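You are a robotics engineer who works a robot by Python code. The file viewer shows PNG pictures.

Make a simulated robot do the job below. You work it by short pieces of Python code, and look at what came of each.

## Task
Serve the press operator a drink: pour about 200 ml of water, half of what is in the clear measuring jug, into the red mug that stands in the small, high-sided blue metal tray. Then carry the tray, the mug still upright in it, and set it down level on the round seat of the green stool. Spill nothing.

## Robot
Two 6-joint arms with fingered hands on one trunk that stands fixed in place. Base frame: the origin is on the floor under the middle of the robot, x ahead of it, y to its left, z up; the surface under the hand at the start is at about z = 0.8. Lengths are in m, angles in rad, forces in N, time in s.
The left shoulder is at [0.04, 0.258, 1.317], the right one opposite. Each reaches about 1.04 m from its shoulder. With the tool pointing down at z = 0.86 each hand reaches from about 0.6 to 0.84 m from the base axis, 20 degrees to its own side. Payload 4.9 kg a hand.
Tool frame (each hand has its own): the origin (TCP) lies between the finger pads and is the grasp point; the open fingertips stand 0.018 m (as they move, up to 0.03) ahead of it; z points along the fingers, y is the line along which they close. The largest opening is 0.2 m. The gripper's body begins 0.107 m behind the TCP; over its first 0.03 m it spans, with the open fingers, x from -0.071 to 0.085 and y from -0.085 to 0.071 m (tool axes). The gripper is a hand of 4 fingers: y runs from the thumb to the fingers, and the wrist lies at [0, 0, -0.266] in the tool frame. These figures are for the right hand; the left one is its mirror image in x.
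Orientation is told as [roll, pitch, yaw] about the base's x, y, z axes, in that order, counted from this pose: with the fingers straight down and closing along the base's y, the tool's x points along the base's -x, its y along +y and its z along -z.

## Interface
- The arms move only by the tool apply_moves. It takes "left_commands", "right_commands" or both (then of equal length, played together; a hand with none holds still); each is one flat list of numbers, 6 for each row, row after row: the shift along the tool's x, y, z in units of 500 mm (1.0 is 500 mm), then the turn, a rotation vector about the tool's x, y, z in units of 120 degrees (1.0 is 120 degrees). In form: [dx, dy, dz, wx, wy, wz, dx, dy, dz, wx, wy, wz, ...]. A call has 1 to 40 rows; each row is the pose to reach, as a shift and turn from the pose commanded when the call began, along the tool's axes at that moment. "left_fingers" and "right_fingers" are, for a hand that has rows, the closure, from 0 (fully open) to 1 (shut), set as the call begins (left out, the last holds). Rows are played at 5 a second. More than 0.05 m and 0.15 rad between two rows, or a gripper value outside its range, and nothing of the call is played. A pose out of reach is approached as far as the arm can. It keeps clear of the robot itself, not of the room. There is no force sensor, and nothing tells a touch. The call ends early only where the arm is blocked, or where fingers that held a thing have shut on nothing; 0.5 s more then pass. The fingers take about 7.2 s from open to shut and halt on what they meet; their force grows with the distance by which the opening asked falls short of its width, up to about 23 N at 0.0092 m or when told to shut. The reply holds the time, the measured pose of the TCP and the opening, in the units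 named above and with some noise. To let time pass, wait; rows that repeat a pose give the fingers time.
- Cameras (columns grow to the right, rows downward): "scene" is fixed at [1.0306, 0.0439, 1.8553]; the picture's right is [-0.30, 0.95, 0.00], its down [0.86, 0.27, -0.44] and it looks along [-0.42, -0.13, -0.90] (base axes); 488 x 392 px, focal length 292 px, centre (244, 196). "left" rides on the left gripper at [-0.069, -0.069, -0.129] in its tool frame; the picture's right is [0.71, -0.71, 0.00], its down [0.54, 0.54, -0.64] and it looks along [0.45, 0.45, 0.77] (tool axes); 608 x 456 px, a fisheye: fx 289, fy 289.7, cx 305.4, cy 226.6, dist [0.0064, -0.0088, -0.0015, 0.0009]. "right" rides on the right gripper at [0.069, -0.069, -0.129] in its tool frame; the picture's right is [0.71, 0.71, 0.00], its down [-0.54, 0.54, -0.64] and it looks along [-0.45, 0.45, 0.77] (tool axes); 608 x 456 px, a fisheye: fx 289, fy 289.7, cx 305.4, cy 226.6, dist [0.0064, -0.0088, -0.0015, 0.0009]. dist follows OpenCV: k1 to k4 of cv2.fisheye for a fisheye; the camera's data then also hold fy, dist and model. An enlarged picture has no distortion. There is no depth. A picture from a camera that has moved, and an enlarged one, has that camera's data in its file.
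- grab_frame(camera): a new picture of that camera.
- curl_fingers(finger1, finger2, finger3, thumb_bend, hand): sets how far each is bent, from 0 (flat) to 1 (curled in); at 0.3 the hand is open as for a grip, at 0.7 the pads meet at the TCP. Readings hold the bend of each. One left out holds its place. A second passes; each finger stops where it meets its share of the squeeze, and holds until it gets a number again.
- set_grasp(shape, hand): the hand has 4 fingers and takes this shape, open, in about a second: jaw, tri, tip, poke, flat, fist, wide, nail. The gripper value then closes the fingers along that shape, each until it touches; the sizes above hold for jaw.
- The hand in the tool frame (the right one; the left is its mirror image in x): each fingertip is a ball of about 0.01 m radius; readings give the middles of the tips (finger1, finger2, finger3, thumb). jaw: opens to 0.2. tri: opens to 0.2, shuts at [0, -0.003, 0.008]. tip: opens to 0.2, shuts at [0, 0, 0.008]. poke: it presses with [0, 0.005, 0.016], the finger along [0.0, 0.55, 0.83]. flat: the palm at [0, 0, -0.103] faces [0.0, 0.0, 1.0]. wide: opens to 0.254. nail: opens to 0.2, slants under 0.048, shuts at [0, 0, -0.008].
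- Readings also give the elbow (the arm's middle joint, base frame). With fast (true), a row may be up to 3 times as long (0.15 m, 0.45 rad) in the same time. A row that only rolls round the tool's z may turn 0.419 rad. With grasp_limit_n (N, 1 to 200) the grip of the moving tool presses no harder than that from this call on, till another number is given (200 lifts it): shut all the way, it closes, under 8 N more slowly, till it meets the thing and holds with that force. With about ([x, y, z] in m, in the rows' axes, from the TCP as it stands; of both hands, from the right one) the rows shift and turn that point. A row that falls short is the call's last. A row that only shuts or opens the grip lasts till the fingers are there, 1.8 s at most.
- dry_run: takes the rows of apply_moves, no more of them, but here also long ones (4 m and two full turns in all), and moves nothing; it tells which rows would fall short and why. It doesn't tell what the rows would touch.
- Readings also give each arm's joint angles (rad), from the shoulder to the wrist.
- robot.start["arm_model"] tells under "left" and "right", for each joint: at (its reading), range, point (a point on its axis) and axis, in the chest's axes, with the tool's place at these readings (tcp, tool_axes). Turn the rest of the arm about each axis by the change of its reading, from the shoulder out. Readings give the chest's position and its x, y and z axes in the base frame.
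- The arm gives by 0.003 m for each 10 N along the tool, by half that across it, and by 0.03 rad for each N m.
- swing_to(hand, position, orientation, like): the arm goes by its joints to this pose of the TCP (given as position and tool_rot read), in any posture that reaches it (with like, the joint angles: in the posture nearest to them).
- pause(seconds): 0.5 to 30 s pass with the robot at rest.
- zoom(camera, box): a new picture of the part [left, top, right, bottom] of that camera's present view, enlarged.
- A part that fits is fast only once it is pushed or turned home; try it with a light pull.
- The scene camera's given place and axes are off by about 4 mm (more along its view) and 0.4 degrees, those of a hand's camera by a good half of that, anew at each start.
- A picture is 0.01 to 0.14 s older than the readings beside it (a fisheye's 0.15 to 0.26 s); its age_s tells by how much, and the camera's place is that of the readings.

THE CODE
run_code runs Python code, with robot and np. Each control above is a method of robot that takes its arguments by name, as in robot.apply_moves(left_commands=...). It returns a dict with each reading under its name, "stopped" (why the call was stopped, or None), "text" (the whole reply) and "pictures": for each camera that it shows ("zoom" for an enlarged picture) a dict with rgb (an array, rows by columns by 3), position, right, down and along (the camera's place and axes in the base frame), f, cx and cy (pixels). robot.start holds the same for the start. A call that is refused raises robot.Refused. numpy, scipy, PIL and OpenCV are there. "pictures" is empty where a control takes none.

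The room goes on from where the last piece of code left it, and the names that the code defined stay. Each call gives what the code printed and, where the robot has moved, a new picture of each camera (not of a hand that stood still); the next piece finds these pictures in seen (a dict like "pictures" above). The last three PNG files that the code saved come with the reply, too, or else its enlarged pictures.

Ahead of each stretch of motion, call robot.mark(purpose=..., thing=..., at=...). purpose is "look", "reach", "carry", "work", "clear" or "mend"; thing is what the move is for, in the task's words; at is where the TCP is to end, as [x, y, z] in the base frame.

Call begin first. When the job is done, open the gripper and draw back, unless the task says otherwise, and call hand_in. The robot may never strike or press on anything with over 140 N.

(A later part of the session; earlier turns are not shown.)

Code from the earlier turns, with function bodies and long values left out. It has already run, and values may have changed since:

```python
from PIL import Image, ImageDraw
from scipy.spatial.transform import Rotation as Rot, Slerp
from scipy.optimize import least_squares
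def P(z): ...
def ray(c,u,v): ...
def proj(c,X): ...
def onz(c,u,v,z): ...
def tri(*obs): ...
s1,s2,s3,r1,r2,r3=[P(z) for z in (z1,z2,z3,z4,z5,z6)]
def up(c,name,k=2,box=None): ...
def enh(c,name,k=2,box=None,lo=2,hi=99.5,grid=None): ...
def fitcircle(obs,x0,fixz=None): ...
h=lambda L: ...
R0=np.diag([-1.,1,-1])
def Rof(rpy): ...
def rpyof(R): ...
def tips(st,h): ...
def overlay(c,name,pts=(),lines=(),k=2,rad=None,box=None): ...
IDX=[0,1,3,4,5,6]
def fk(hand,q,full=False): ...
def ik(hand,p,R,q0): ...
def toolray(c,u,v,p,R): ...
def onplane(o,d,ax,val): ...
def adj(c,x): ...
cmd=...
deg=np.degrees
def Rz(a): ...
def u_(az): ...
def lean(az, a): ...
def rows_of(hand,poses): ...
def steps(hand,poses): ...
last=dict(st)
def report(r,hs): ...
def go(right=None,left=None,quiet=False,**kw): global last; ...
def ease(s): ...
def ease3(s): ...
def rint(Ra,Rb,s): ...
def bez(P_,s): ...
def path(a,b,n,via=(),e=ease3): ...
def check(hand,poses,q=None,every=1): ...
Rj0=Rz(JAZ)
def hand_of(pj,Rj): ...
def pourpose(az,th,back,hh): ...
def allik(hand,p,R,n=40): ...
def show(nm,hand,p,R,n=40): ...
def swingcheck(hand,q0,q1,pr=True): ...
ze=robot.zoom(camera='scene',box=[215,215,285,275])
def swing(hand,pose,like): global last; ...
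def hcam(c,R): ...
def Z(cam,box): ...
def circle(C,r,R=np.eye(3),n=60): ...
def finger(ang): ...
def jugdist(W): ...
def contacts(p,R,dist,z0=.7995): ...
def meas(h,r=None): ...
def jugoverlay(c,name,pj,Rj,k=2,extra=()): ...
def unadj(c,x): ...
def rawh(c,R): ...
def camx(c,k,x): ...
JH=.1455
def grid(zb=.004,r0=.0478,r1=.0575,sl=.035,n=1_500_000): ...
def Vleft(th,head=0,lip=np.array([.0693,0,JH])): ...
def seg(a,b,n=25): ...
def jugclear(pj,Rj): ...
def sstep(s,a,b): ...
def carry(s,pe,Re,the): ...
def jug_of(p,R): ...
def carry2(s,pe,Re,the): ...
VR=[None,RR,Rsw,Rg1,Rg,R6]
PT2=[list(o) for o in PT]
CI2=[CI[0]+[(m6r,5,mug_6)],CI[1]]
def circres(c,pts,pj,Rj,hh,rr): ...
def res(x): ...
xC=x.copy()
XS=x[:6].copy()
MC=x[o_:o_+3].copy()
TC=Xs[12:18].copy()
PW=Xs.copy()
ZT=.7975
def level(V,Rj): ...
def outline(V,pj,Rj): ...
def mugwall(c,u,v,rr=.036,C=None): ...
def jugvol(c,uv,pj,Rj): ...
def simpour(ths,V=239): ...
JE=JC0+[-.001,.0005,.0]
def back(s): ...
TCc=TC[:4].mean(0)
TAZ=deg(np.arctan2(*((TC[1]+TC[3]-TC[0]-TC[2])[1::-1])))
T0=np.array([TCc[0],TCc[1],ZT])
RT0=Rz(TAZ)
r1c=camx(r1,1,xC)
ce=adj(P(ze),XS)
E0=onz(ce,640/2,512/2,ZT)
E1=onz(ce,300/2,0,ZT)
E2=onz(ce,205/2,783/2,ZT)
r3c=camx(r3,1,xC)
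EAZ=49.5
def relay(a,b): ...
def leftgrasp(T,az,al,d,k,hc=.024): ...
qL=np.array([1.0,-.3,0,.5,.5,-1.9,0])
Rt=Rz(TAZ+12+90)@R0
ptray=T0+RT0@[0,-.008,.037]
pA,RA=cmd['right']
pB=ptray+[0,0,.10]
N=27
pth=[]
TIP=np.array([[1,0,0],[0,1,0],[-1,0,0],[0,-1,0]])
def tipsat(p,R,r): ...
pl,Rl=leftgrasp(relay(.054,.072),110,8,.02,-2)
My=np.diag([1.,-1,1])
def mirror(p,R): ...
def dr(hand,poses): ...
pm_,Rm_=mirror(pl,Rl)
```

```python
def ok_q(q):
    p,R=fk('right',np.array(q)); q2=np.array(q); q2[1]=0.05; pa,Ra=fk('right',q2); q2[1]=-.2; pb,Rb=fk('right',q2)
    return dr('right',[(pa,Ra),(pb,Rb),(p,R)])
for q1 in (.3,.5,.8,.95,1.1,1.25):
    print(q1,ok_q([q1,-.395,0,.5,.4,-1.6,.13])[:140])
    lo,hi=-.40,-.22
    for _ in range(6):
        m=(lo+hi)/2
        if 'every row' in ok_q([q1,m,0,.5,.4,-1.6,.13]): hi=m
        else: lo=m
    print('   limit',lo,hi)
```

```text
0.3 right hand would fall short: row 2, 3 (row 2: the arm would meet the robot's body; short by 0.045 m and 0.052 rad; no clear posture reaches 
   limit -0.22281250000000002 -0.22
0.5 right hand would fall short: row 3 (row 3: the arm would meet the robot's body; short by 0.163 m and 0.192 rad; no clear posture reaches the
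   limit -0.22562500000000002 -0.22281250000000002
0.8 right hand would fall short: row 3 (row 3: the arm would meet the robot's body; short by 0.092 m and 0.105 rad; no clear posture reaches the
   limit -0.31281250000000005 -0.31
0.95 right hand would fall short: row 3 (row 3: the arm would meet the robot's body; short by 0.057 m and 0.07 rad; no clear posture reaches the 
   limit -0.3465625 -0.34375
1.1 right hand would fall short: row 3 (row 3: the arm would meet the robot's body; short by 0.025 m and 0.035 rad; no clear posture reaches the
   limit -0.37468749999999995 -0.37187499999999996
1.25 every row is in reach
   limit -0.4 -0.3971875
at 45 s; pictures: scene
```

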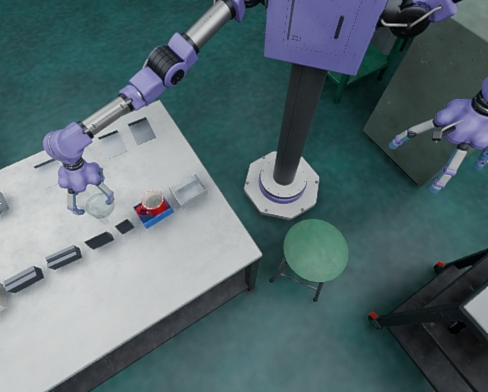

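```python
def q2lim(q1): return np.interp(q1,[.5,.8,.95,1.1,1.25],[-.223,-.31,-.344,-.372,-.397])
def tiph(p,R,T,RT):
    out=[]
    for d in TIP:
        o=RT.T@(p+.008*R[:,2]-T); v=RT.T@R@d; ax=int(abs(v[1])>abs(v[0])); r=(np.sign(v[ax])*[.0694,.0545][ax]-o[ax])/v[ax]; W=o+r*v
        out.append((round(float(r),3),round(float(W[1-ax]),3),round(float(W[2]),3)))
    return out
RT1=Rz(EAZ+180)
for a,b in[(.053,.069),(.055,.072)]:
  for az,al,d in[(105,8,.022),(100,8,.022),(105,8,.028),(100,8,.028),(100,9,.026),(95,9,.028)]:
    T=relay(a,b); p,R=leftgrasp(T,az,al,d,-2); q,e=ik('left',p,R,qL); q3,e3=ik('left',p+[.008,.016,.10],R,q)
    print(a,b,az,al,d,'elbow %.2f margin %.3f | up: elbow %.2f margin %.3f'%(q[3],q[1]-q2lim(q[0]),q3[3],q3[1]-q2lim(q3[0])),'%.4f'%(e+e3),tiph(p,R,T,RT1))
T1=relay(.054,.070); pl,Rl=leftgrasp(T1,101,8.5,.026,-2); pm_,Rm_=mirror(pl,Rl)
print(T1,dr('right',[(np.array([.70,-.4,.95]),Rm_),(pm_+[.008,-.016,.1],Rm_),(pm_+[.004,-.008,.05],Rm_),(pm_,Rm_),(pm_+[0,0,.01],Rm_)]))
Dp=RT0.T@(ptray-T0); DR=RT0.T@Rt
print(dr('right',[(pB,Rt),(T1+RT1@Dp+[0,0,.07],RT1@DR),(T1+RT1@Dp,RT1@DR),(T1+RT1@Dp+[0,0,.11],RT1@DR)]))
print(ik('right',T1+RT1@Dp,RT1@DR,qL))
```

```text
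0.053 0.069 105 8 0.022 elbow 0.44 margin -0.009 | up: elbow 0.71 margin -0.015 0.0000 [(0.057, -0.018, 0.019), (0.073, -0.013, 0.032), (0.082, -0.019, 0.03), (0.037, -0.012, 0.02)]
0.053 0.069 100 8 0.022 elbow 0.33 margin 0.010 | up: elbow 0.67 margin -0.002 0.0000 [(0.056, -0.017, 0.019), (0.072, -0.014, 0.032), (0.084, -0.017, 0.031), (0.038, -0.014, 0.02)]
0.053 0.069 105 8 0.028 elbow 0.49 margin -0.011 | up: elbow 0.74 margin -0.013 0.0000 [(0.054, -0.023, 0.02), (0.078, -0.016, 0.033), (0.086, -0.023, 0.031), (0.032, -0.016, 0.02)]
0.053 0.069 100 8 0.028 elbow 0.41 margin 0.006 | up: elbow 0.70 margin -0.000 0.0000 [(0.052, -0.021, 0.019), (0.077, -0.018, 0.032), (0.088, -0.022, 0.032), (0.033, -0.018, 0.02)]
0.053 0.069 100 9 0.026 elbow 0.43 margin 0.006 | up: elbow 0.71 margin 0.001 0.0000 [(0.053, -0.02, 0.019), (0.075, -0.017, 0.033), (0.086, -0.021, 0.033), (0.035, -0.016, 0.02)]
0.053 0.069 95 9 0.028 elbow 0.33 margin 0.027 | up: elbow 0.66 margin 0.016 0.0000 [(0.05, -0.02, 0.019), (0.075, -0.02, 0.032), (0.09, -0.021, 0.034), (0.035, -0.019, 0.02)]
0.055 0.072 105 8 0.022 elbow 0.42 margin -0.011 | up: elbow 0.70 margin -0.018 0.0000 [(0.057, -0.018, 0.019), (0.073, -0.013, 0.032), (0.082, -0.019, 0.03), (0.037, -0.012, 0.02)]
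0.055 0.072 100 8 0.022 elbow 0.31 margin 0.009 | up: elbow 0.66 margin -0.006 0.0000 [(0.056, -0.017, 0.019), (0.072, -0.014, 0.032), (0.084, -0.017, 0.031), (0.038, -0.014, 0.02)]
0.055 0.072 105 8 0.028 elbow 0.48 margin -0.014 | up: elbow 0.73 margin -0.017 0.0000 [(0.054, -0.023, 0.02), (0.078, -0.016, 0.033), (0.086, -0.023, 0.031), (0.032, -0.016, 0.02)]
0.055 0.072 100 8 0.028 elbow 0.39 margin 0.004 | up: elbow 0.69 margin -0.004 0.0000 [(0.052, -0.021, 0.019), (0.077, -0.018, 0.032), (0.088, -0.022, 0.032), (0.033, -0.018, 0.02)]
0.055 0.072 100 9 0.026 elbow 0.42 margin 0.003 | up: elbow 0.70 margin -0.003 0.0000 [(0.053, -0.02, 0.019), (0.075, -0.017, 0.033), (0.086, -0.021, 0.033), (0.035, -0.016, 0.02)]
0.055 0.072 95 9 0.028 elbow 0.30 margin 0.026 | up: elbow 0.65 margin 0.012 0.0000 [(0.05, -0.02, 0.019), (0.075, -0.02, 0.032), (0.09, -0.021, 0.034), (0.035, -0.019, 0.02)]
[ 0.7388 -0.0679  0.7975] right hand would fall short: row 2, 3, 4, 5 (row 2: the arm would meet the robot's body; short by 0.009 m and 0.0 rad; no clear posture reaches the last pose from here)
every row is in reach
(array([ 0.9202, -0.2786,  0.    ,  0.6491,  0.4606, -1.9352, -0.2245]), np.float64(1.5786475645527283e-11))
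at 45 s; pictures: scene
```

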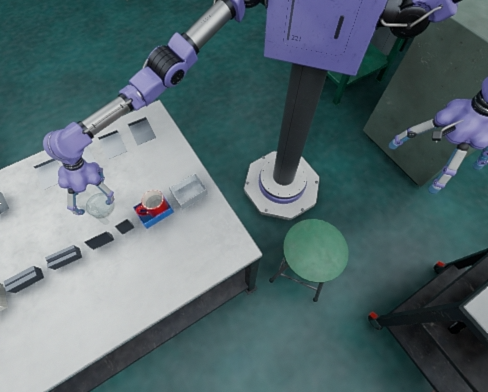

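```python
T1=relay(.053,.069)
for az,al,d in[(96,9.5,.027),(96,10,.025),(97,11,.02),(95,10.5,.028),(98,10,.022)]:
    pl,Rl=leftgrasp(T1,az,al,d,-2,hc=.0225); pu,Ru=leftgrasp(T1+[.012,.004,.10],az-4,al+3,d,-2,hc=.0225)
    q,e=ik('left',pl,Rl,qL); q3,_=ik('left',pu,Ru,q)
    seq=[(pu,Ru)]+path((pu,Ru),(pl,Rl),5)
    print(az,al,d,'elbow %.2f margin %.3f up %.3f'%(q[3],q[1]-q2lim(q[0]),q3[1]-q2lim(q3[0])),tiph(pl,Rl,T1,RT1))
    print('   ',dr('right',[(np.array([.70,-.4,.95]),mirror(pu,Ru)[1])]+[mirror(*s) for s in seq]))
    print('   ',dr('left',[(pl,Rl)])[-60:])
```

```text
96 9.5 0.027 elbow 0.36 margin 0.023 up 0.035 [(0.051, -0.019, 0.017), (0.075, -0.019, 0.031), (0.089, -0.02, 0.033), (0.035, -0.018, 0.018)]
    every row is in reach
    2.094 rad; another posture of the arm reaches the last pose)
96 10 0.025 elbow 0.36 margin 0.023 up 0.036 [(0.053, -0.018, 0.016), (0.073, -0.018, 0.032), (0.087, -0.019, 0.033), (0.037, -0.017, 0.018)]
    every row is in reach
    2.094 rad; another posture of the arm reaches the last pose)
97 11 0.02 elbow 0.38 margin 0.020 up 0.032 [(0.056, -0.014, 0.015), (0.07, -0.014, 0.032), (0.084, -0.016, 0.033), (0.04, -0.013, 0.017)]
    every row is in reach
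    2.094 rad; another posture of the arm reaches the last pose)
95 10.5 0.028 elbow 0.39 margin 0.028 up 0.043 [(0.05, -0.02, 0.016), (0.075, -0.02, 0.032), (0.09, -0.021, 0.034), (0.035, -0.019, 0.018)]
    every row is in reach
    2.094 rad; another posture of the arm reaches the last pose)
98 10 0.022 elbow 0.38 margin 0.015 up 0.027 [(0.055, -0.016, 0.016), (0.072, -0.015, 0.032), (0.085, -0.017, 0.032), (0.038, -0.014, 0.018)]
    every row is in reach
    2.094 rad; another posture of the arm reaches the last pose)
at 45 s; pictures: scene
```

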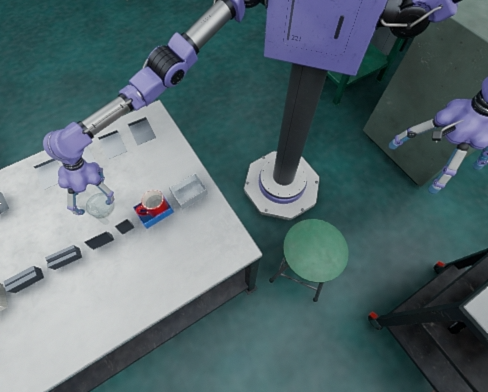

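```python
robot.mark(purpose='clear',thing='clear measuring jug',at=[float(v) for v in pA])
r=go(right=[(pA,RA)],right_fingers=0.29); print(r['right_fingertips'])
if r['right_gripper_width']>.13:
    robot.mark(purpose='reach',thing='blue metal tray',at=[float(v) for v in ptray])
    r=go(right=pth); print(r['right_fingertips'])
    t1=Z('right',[150,40,460,350])
    def box(T,RT,hh=.045): return T+np.array([[-.0594,.0445,hh],[.0594,.0445,hh],[.0594,-.0445,hh],[-.0594,-.0445,hh],[-.0594,.0445,hh]])@RT.T
    overlay(t1,'a.png',list(PW[16:18])+list(PW[19:])+list(tipsat(ptray,Rt,.0755)),[circle(MC,.0396),box(T0,RT0),box(T0,RT0,0)])
    zs=Z('scene',[60,150,210,250]); overlay(zs,'b.png',[],[circle(JE+[0,0,.002],.0503),outline(200,JE,Rj0)])
```

```text
right t 46.5 p [ 0.7503 -0.6386  0.8957] err [ 0.0004  0.0011 -0.0006] rot err [-0.0017 -0.0015 -0.0043] w 0.1428 q [1.086, 0.497, 0.0, 0.421, 0.709, -1.607, -1.602] stopped None
[[0.0817, 0.0005, 0.0081], [-0.0001, 0.0819, 0.0078], [-0.0806, 0.0002, 0.0085], [-0.0007, -0.0809, 0.0082]]
right t 52.2 p [ 0.7108 -0.4207  0.9355] err [-0.0004  0.0003  0.001 ] rot err [-0.0031  0.0004  0.0018] w 0.1428 q [0.84, 0.272, 0.0, 1.049, 1.133, -2.449, 1.236] stopped None
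[[0.0817, 0.0005, 0.0081], [0.0002, 0.0808, 0.0078], [-0.0806, 0.0002, 0.0085], [-0.0007, -0.0809, 0.0082]]
at 52 s; pictures: scene, right, a.png, b.png
```

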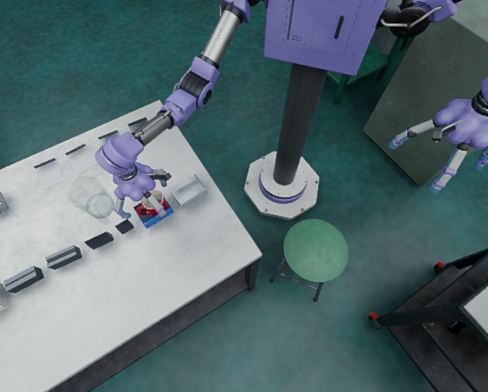

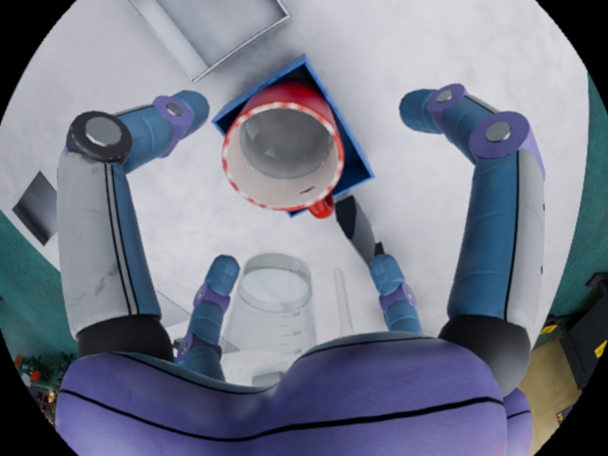

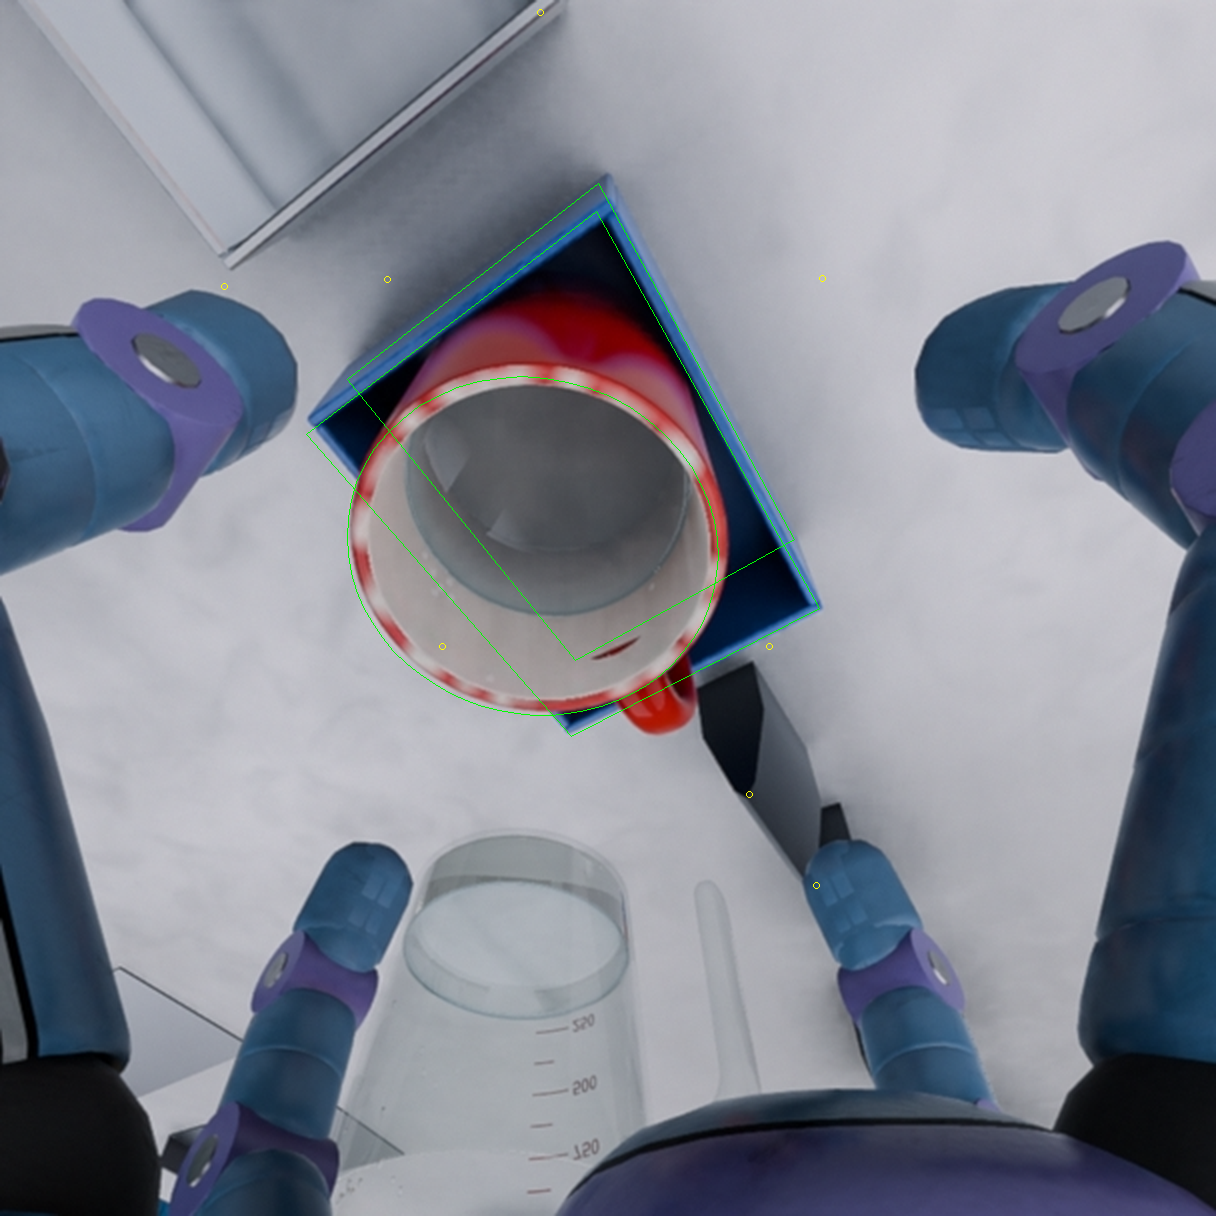

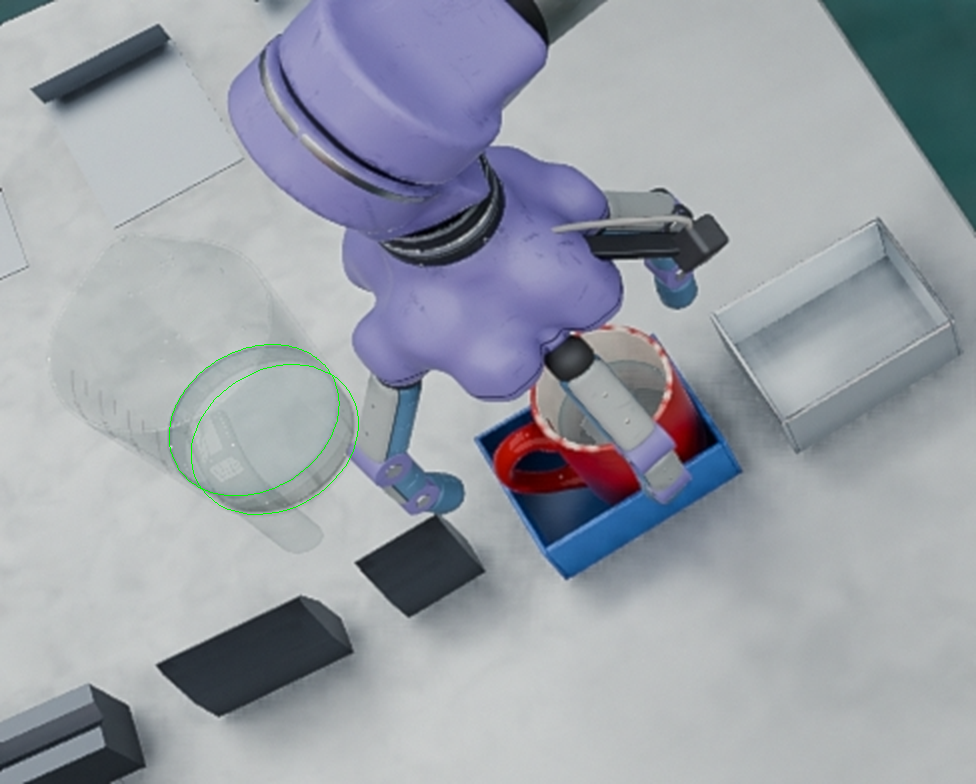

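```python
t1r=rawh(t1,Rt); VR.append(Rt)
for i,uv in[(13,(310,420)),(15,(608,176)),(14,(820,605)),(12,(570,729)),(16,(230,267)),(20,(742,793))]: PT2[i].append((t1r,6,(uv[0]/2,uv[1]/2)))
CI2[0].append((t1r,6,h([(540,364),(430,393),(352,530),(385,640),(460,694),(550,711),(650,683),(706,622),(728,530),(690,430),(630,383)])))
NV=6; o_=12+6*NV
S=least_squares(res,np.r_[xC[:42],np.zeros(6),xC[42:]]); x=S.x; res(x)
print(np.sqrt(np.mean(S.fun**2))); print(x[:o_].reshape(-1,6)); print(x[o_:o_+12].reshape(3,4))
Xs=res.out[0]; print(Xs[12:]); print((Xs[12:]-T0)@RT0)
```

```text
0.5116210900563918
[[ 0.0002  0.0014  0.0068 -0.0018 -0.0026  0.0044]
 [-0.0013  0.0019  0.0001 -0.0027  0.0024  0.0015]
 [-0.0001 -0.0001 -0.0004 -0.0001  0.001  -0.0012]
 [-0.     -0.001  -0.0001 -0.0011  0.001  -0.0023]
 [-0.0003  0.0013  0.0012  0.0017 -0.0011  0.0008]
 [ 0.0001  0.0001 -0.0001  0.0002 -0.0001  0.0001]
 [ 0.0002  0.     -0.0004  0.0006 -0.0001 -0.    ]
 [-0.0001 -0.0004 -0.0003 -0.0005 -0.0001  0.0028]]
[[ 0.6943 -0.415   0.898   0.0397]
 [ 0.7531 -0.6372  0.8553  0.0509]
 [ 0.7531 -0.6372  0.9445  0.059 ]]
[[ 0.7282 -0.4976  0.8441]
 [ 0.6336 -0.4261  0.8438]
 [ 0.7805 -0.4267  0.8457]
 [ 0.6868 -0.3539  0.8442]
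 [ 0.6116 -0.3982  0.8434]
 [ 0.6654 -0.328   0.8442]
 [ 0.7064 -0.6901  0.9461]
 [ 0.8237 -0.5136  0.8671]
 [ 0.7821 -0.4837  0.8676]]
[[-0.0595  0.043   0.0466]
 [ 0.059   0.0427  0.0463]
 [-0.0588 -0.0451  0.0482]
 [ 0.0599 -0.047   0.0467]
 [ 0.0934  0.0336  0.0459]
 [ 0.0925 -0.0549  0.0467]
 [-0.1578  0.21    0.1486]
 [-0.1455 -0.0015  0.0696]
 [-0.0943 -0.0005  0.0701]]
at 52 s; pictures: none, as the robot has not moved
```

```python
xD=x.copy(); XS=x[:6].copy(); XRt=x[6:12].copy(); MC=x[o_:o_+3].copy(); PW=Xs.copy(); TC=Xs[12:18].copy(); ZT=.7995
TCc=TC[:4].mean(0); TAZ=deg(np.arctan2(*((TC[1]+TC[3]-TC[0]-TC[2])[1::-1]))); T0=np.array([TCc[0],TCc[1],ZT]); RT0=Rz(TAZ); print(T0,TAZ)
MUG=RT0.T@(MC-T0); print(MUG)
ptray=T0+RT0@[0,-.009,.0365]
robot.mark(purpose='reach',thing='blue metal tray',at=[float(v) for v in ptray])
r=go(right=path(cmd['right'],(ptray,Rt),10),right_fingers=.35); print(r['right_fingertips'])
t2=Z('right',[90,30,500,400])
overlay(t2,'a.png',list(PW[16:18])+list(PW[19:])+list(tips(last,'right')),[circle(MC,.0396),box(T0,RT0),box(T0,RT0,0)])
zs=Z('scene',[110,160,200,240]); overlay(zs,'b.png',tips(last,'right'),[box(T0,RT0)],rad=.01)
```

```text
[ 0.7073 -0.4261  0.7995] 142.5285226334389
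[ 0.017  -0.0009  0.0985]
right t 54.5 p [ 0.7125 -0.4185  0.8367] err [-0.0003  0.0004  0.0007] rot err [-0.0023  0.0022  0.0048] w 0.1305 q [0.789, 0.25, 0.0, 0.89, 0.885, -2.091, 0.984] stopped None
[[0.075, 0.0001, 0.0076], [-0.0001, 0.0746, 0.0079], [-0.0748, 0.0002, 0.0084], [0.0004, -0.0748, 0.0078]]
at 54 s; pictures: scene, right, a.png, b.png
```

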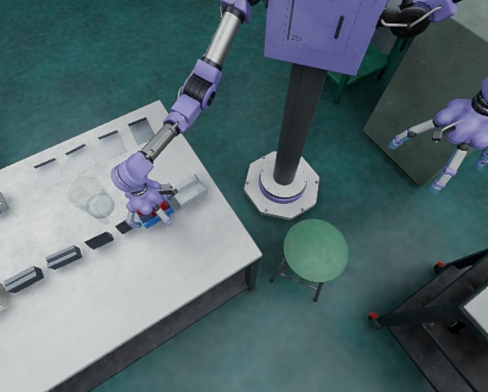

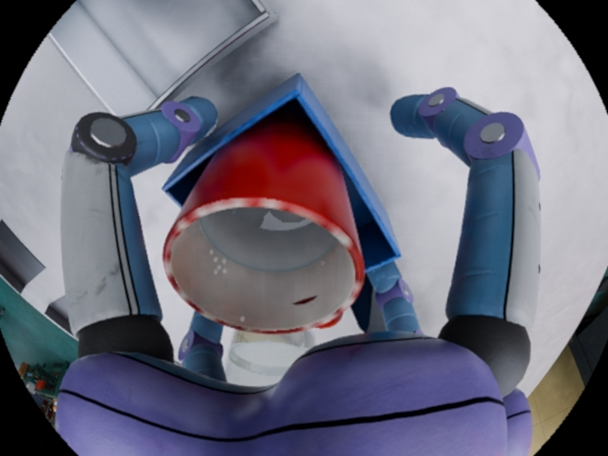

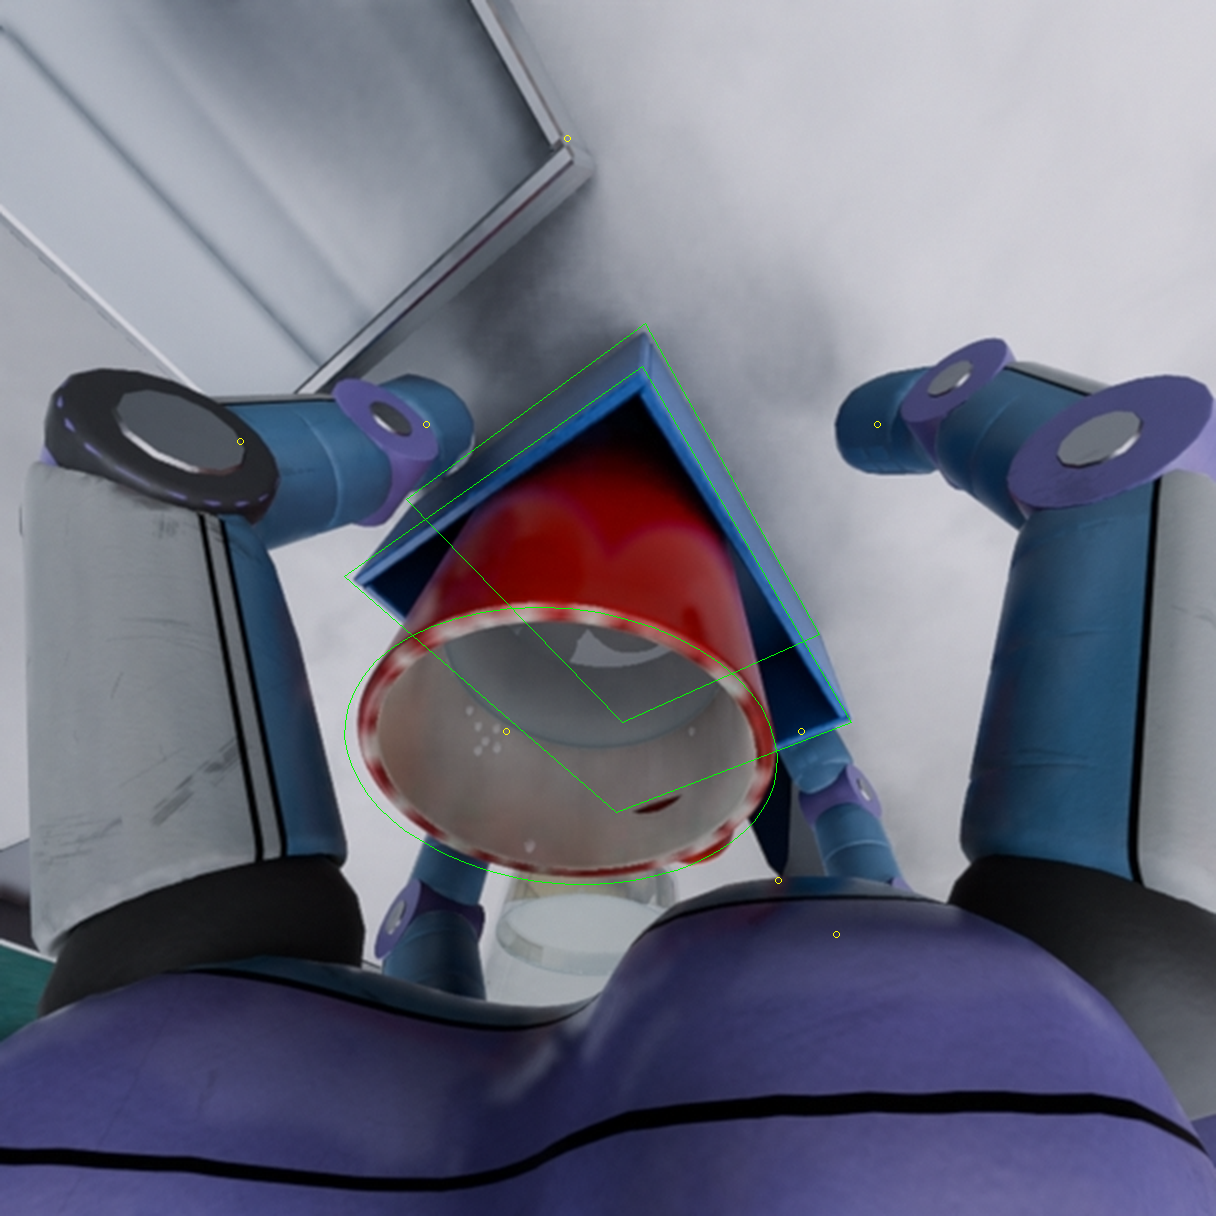

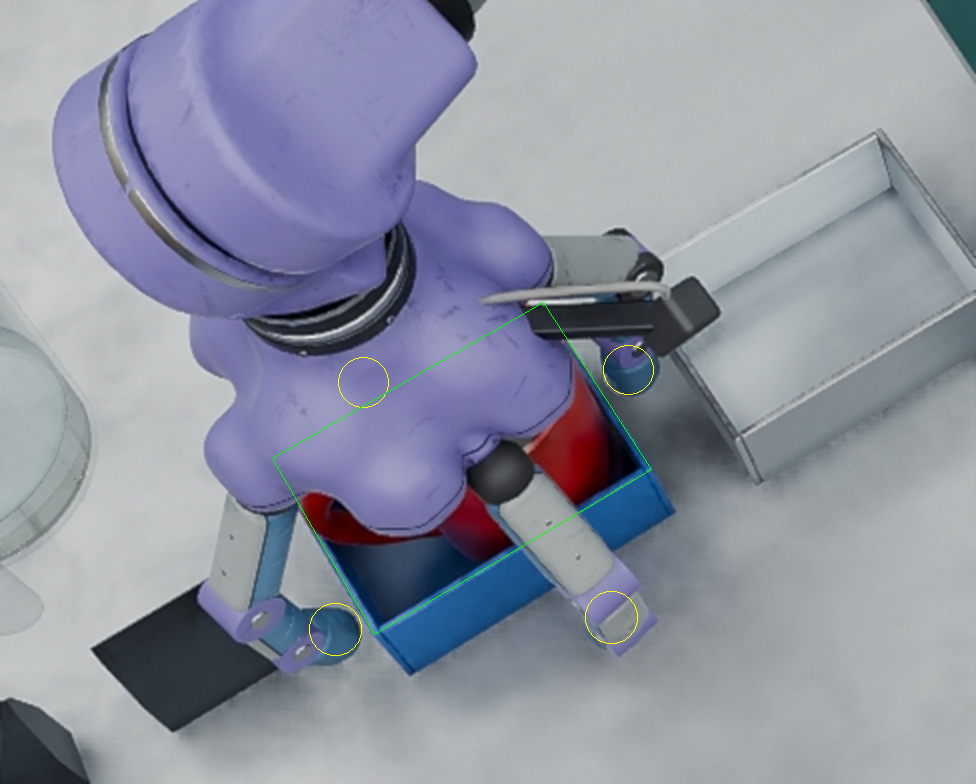

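```python
r=go(right=[(ptray,Rt)]*3,right_fingers=1.0); print(r['right_fingertips'],r['right_bend'])
t3=Z('right',[90,30,500,400])
overlay(t3,'a.png',list(tips(last,'right')),[circle(MC,.0396),box(T0,RT0),box(T0,RT0,0)])
print((tips(last,'right')-T0)@RT0)
```

```text
right t 57.6 p [ 0.7123 -0.4185  0.8365] err [-0.0005  0.0004  0.0005] rot err [-0.0027  0.0013  0.0018] w 0.1063 q [0.787, 0.25, 0.0, 0.892, 0.885, -2.091, 0.988] stopped None
[[0.0425, -0.0004, 0.0068], [-0.0006, 0.0688, 0.008], [-0.063, -0.0001, 0.0073], [-0.0004, -0.068, 0.0081]] [0.57, 0.47, 0.49, 0.47]
[[ 0.0103 -0.0504  0.0301]
 [-0.0667 -0.0235  0.029 ]
 [-0.0131  0.0525  0.0299]
 [ 0.0669  0.0063  0.0289]]
at 58 s; pictures: scene, right, a.png
```

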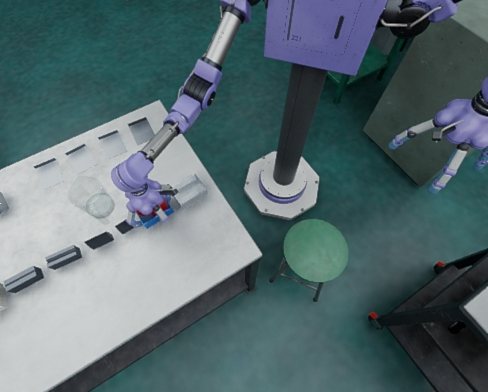

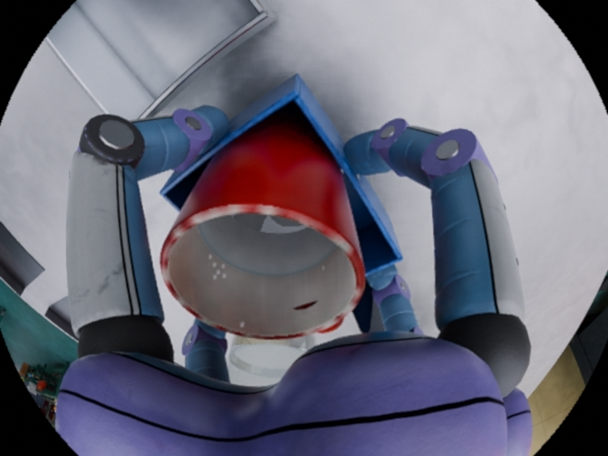

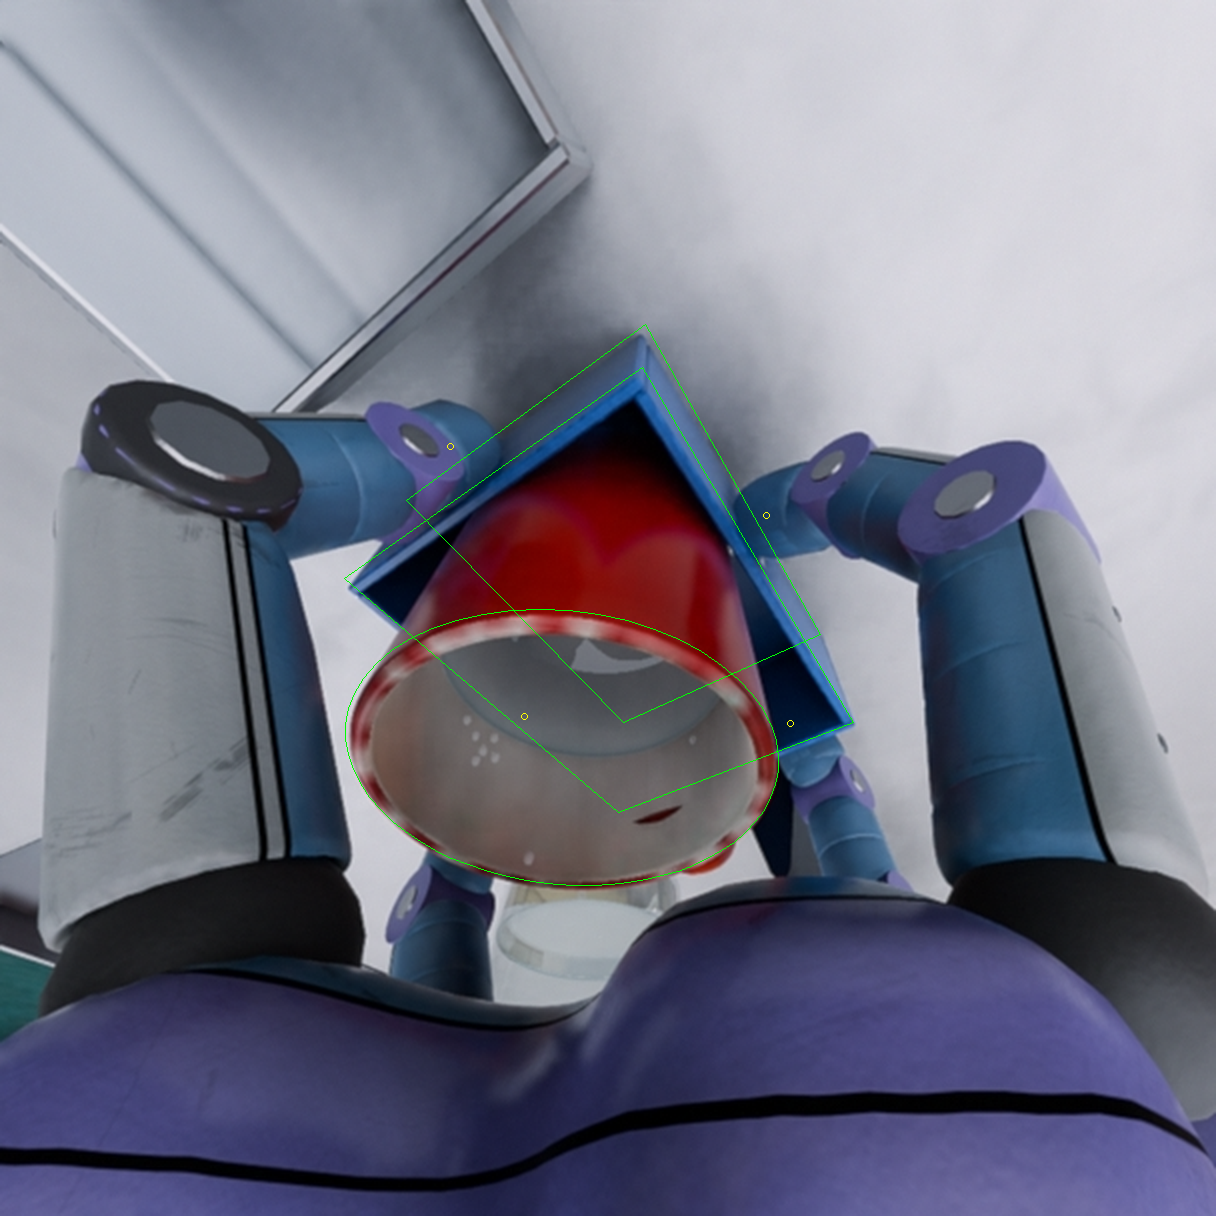

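```python
n1=Z('scene',[120,170,200,240])
Image.fromarray(((n1['rgb'].astype(int)+s1['rgb'])//2).astype(np.uint8)).resize((1464,1176),Image.LANCZOS).save('a.png')
Image.fromarray(((t2['rgb'].astype(int)+t3['rgb'])//2).astype(np.uint8)).resize((1216,1216),Image.LANCZOS).save('b.png')
ce=adj(P(ze),XS); print(onz(ce,640/2,512/2,ZT),E0)
r3c=camx(r3,1,xD)
for uv in[(537,0),(607,320),(607,399)]: print((onz(r3c,*uv,ZT)-onz(ce,640/2,512/2,ZT))@np.c_[u_(EAZ-90),u_(EAZ+180)])
```

```text
[0.7443 0.0205 0.7995] [0.7432 0.0204 0.7975]
[-0.0012  0.5632]
[-0.003   0.1576]
[ 0.02  -0.002]
at 58 s; pictures: a.png, b.png
```

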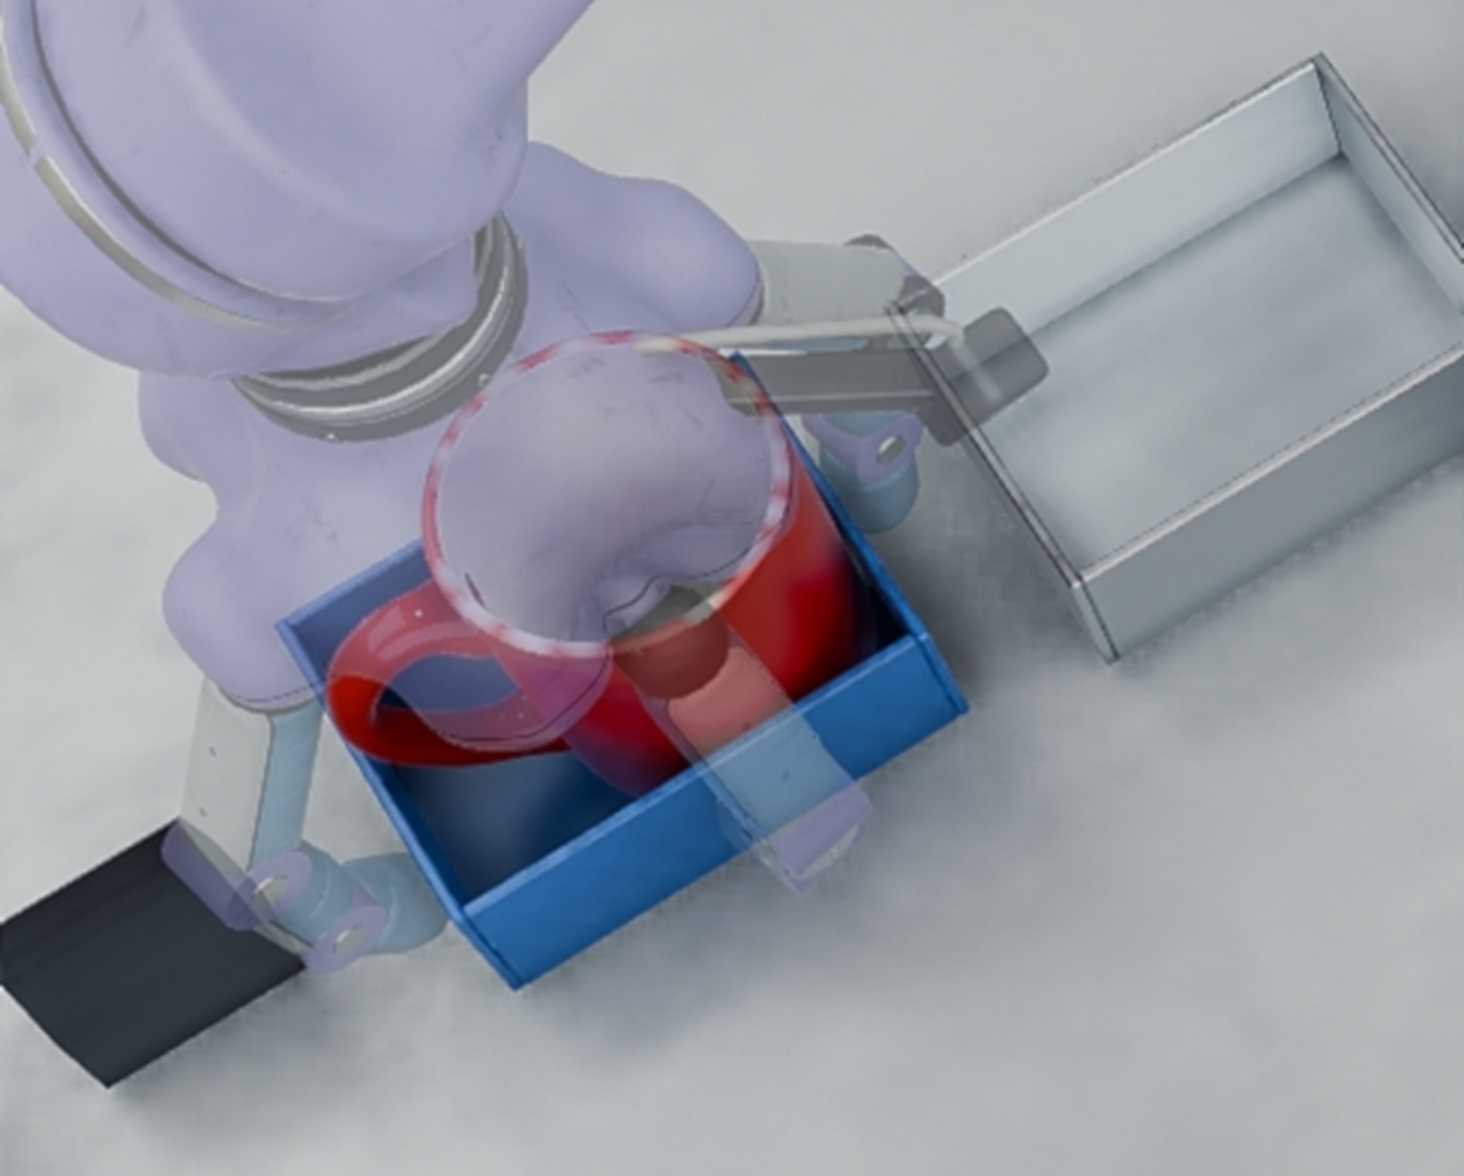

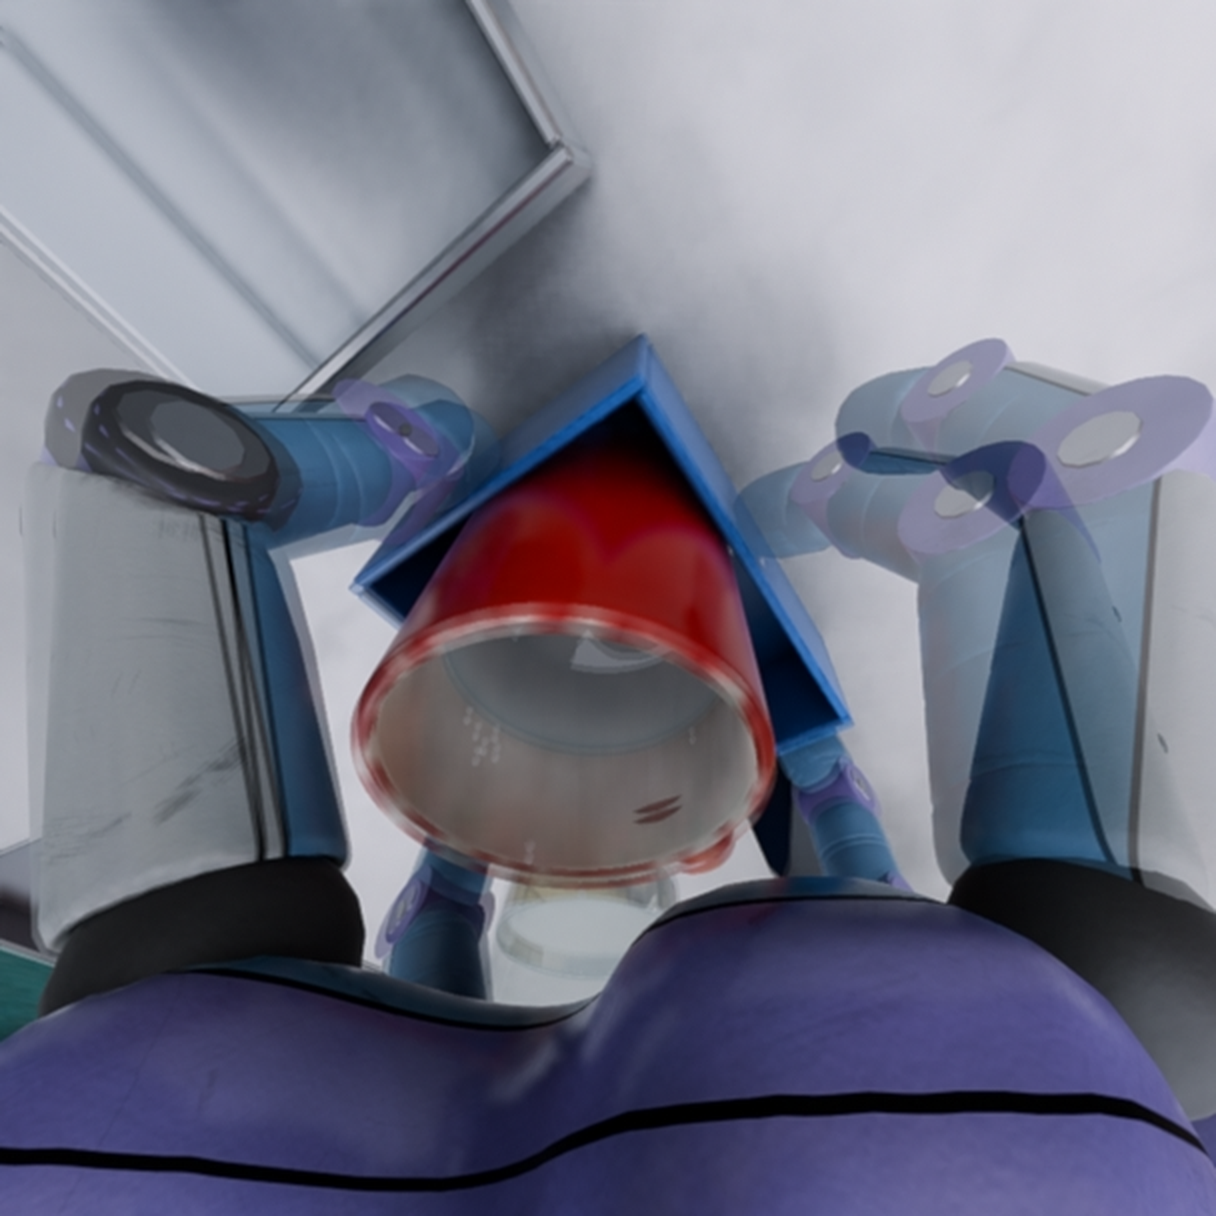

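```python
T0g=T0+RT0@[0,.001,.001]
Dp=RT0.T@(ptray-T0g); DR=RT0.T@Rt
T1=np.array([T1[0],T1[1],ZT]); print(T1)
def trayhand(T,RT): return T+RT@Dp,RT@DR
N=28; TP=[]
for i in range(1,N+1):
    s=ease3(i/N)
    T=bez([T0g,T0g+[0,0,.07],T0g+[.01,.01,.12],T1+[-.005,-.06,.09],T1+[0,0,.04],T1+[0,0,.001]],s)
    TP.append((T,Rz(TAZ+(EAZ+180-TAZ)*sstep(s,.2,.95))))
TP.append((T1,RT1))
for T,RT in TP[1:14:2]: print(RT0.T@(T-T0),round(deg(Rot.from_matrix(RT@RT0.T).magnitude())))
pth=[trayhand(*t) for t in TP]; print(steps('right',pth)); t=dr('right',pth); print(t)
if 'every row' in t:
    robot.mark(purpose='carry',thing='blue metal tray with the red mug',at=[float(v) for v in pth[-1][0]])
    r=go(right=pth); print(r['right_fingertips'])
    t4=Z('right',[90,30,500,400])
    edge=np.array([E0+.3*u_(EAZ+180),E0,E0+.3*u_(EAZ-90)])+[0,0,.002]
    overlay(t4,'a.png',list(tips(last,'right')),[circle(T1+RT1@MUG,.0396),box(T1,RT1),box(T1,RT1,0)])
    zs=Z('scene',[205,195,295,275]); overlay(zs,'b.png',tips(last,'right'),[box(T1,RT1),box(T1,RT1,0)],rad=.01)
```

```text
[ 0.7387 -0.0665  0.7995]
[0.     0.001  0.0061] 0
[0.0002 0.0002 0.0197] 0
[ 0.0021 -0.0039  0.0386] 0
[ 0.009  -0.0166  0.0587] 0
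[ 0.0249 -0.0434  0.075 ] 4
[ 0.0514 -0.0861  0.0839] 14
[ 0.0862 -0.1403  0.0833] 31
(np.float64(0.0342), 0.1604)
every row is in reach
Traceback (most recent call last):
  File "code42", line 16, in <module>
    r=go(right=pth); print(r['right_fingertips'])
  File "code10", line 26, in go
    r=robot.apply_moves(**a); last=r
Refused: row 15 steps farther than a row can; nothing moved
at 58 s; pictures: scene
```

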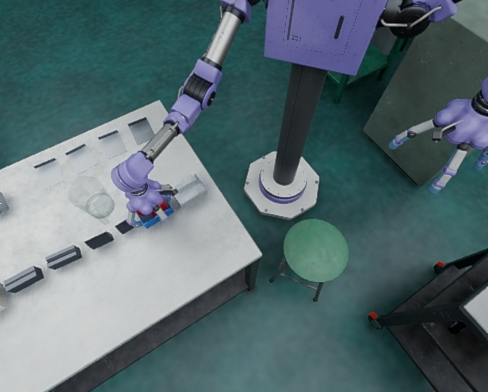

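```python
N=31; TP=[]
for i in range(1,N+1):
    s=ease3(i/N)
    T=bez([T0g,T0g+[0,0,.07],T0g+[.01,.01,.12],T1+[-.005,-.06,.09],T1+[0,0,.04],T1+[0,0,.001]],s)
    TP.append((T,Rz(TAZ+(EAZ+180-TAZ)*sstep(i/N,.27,.92))))
TP.append((T1,RT1))
pth=[trayhand(*t) for t in TP]; print(steps('right',pth)); t=dr('right',pth); print(t)
if 'every row' in t:
    robot.mark(purpose='carry',thing='blue metal tray with the red mug',at=[float(v) for v in pth[-1][0]])
    r=go(right=pth); print(r['right_fingertips'])
    t4=Z('right',[90,30,500,400])
    overlay(t4,'a.png',list(tips(last,'right')),[circle(T1+RT1@MUG,.0396),box(T1,RT1),box(T1,RT1,0)])
    zs=Z('scene',[205,195,295,275]); overlay(zs,'b.png',tips(last,'right'),[box(T1,RT1),box(T1,RT1,0)],rad=.01)
```

```text
(np.float64(0.0309), 0.1129)
every row is in reach
right t 64.2 p [ 0.7317 -0.0598  0.8342] err [ 0.0006  0.0002 -0.0008] rot err [-0.0019 -0.0035 -0.0022] w 0.1063 q [0.913, -0.284, 0.0, 0.665, 0.456, -1.943, -0.225] stopped None
[[0.0434, 0.0005, 0.0081], [-0.0006, 0.0688, 0.008], [-0.0617, -0.0002, 0.0081], [-0.0004, -0.068, 0.0081]]
at 64 s; pictures: scene, right, a.png, b.png
```

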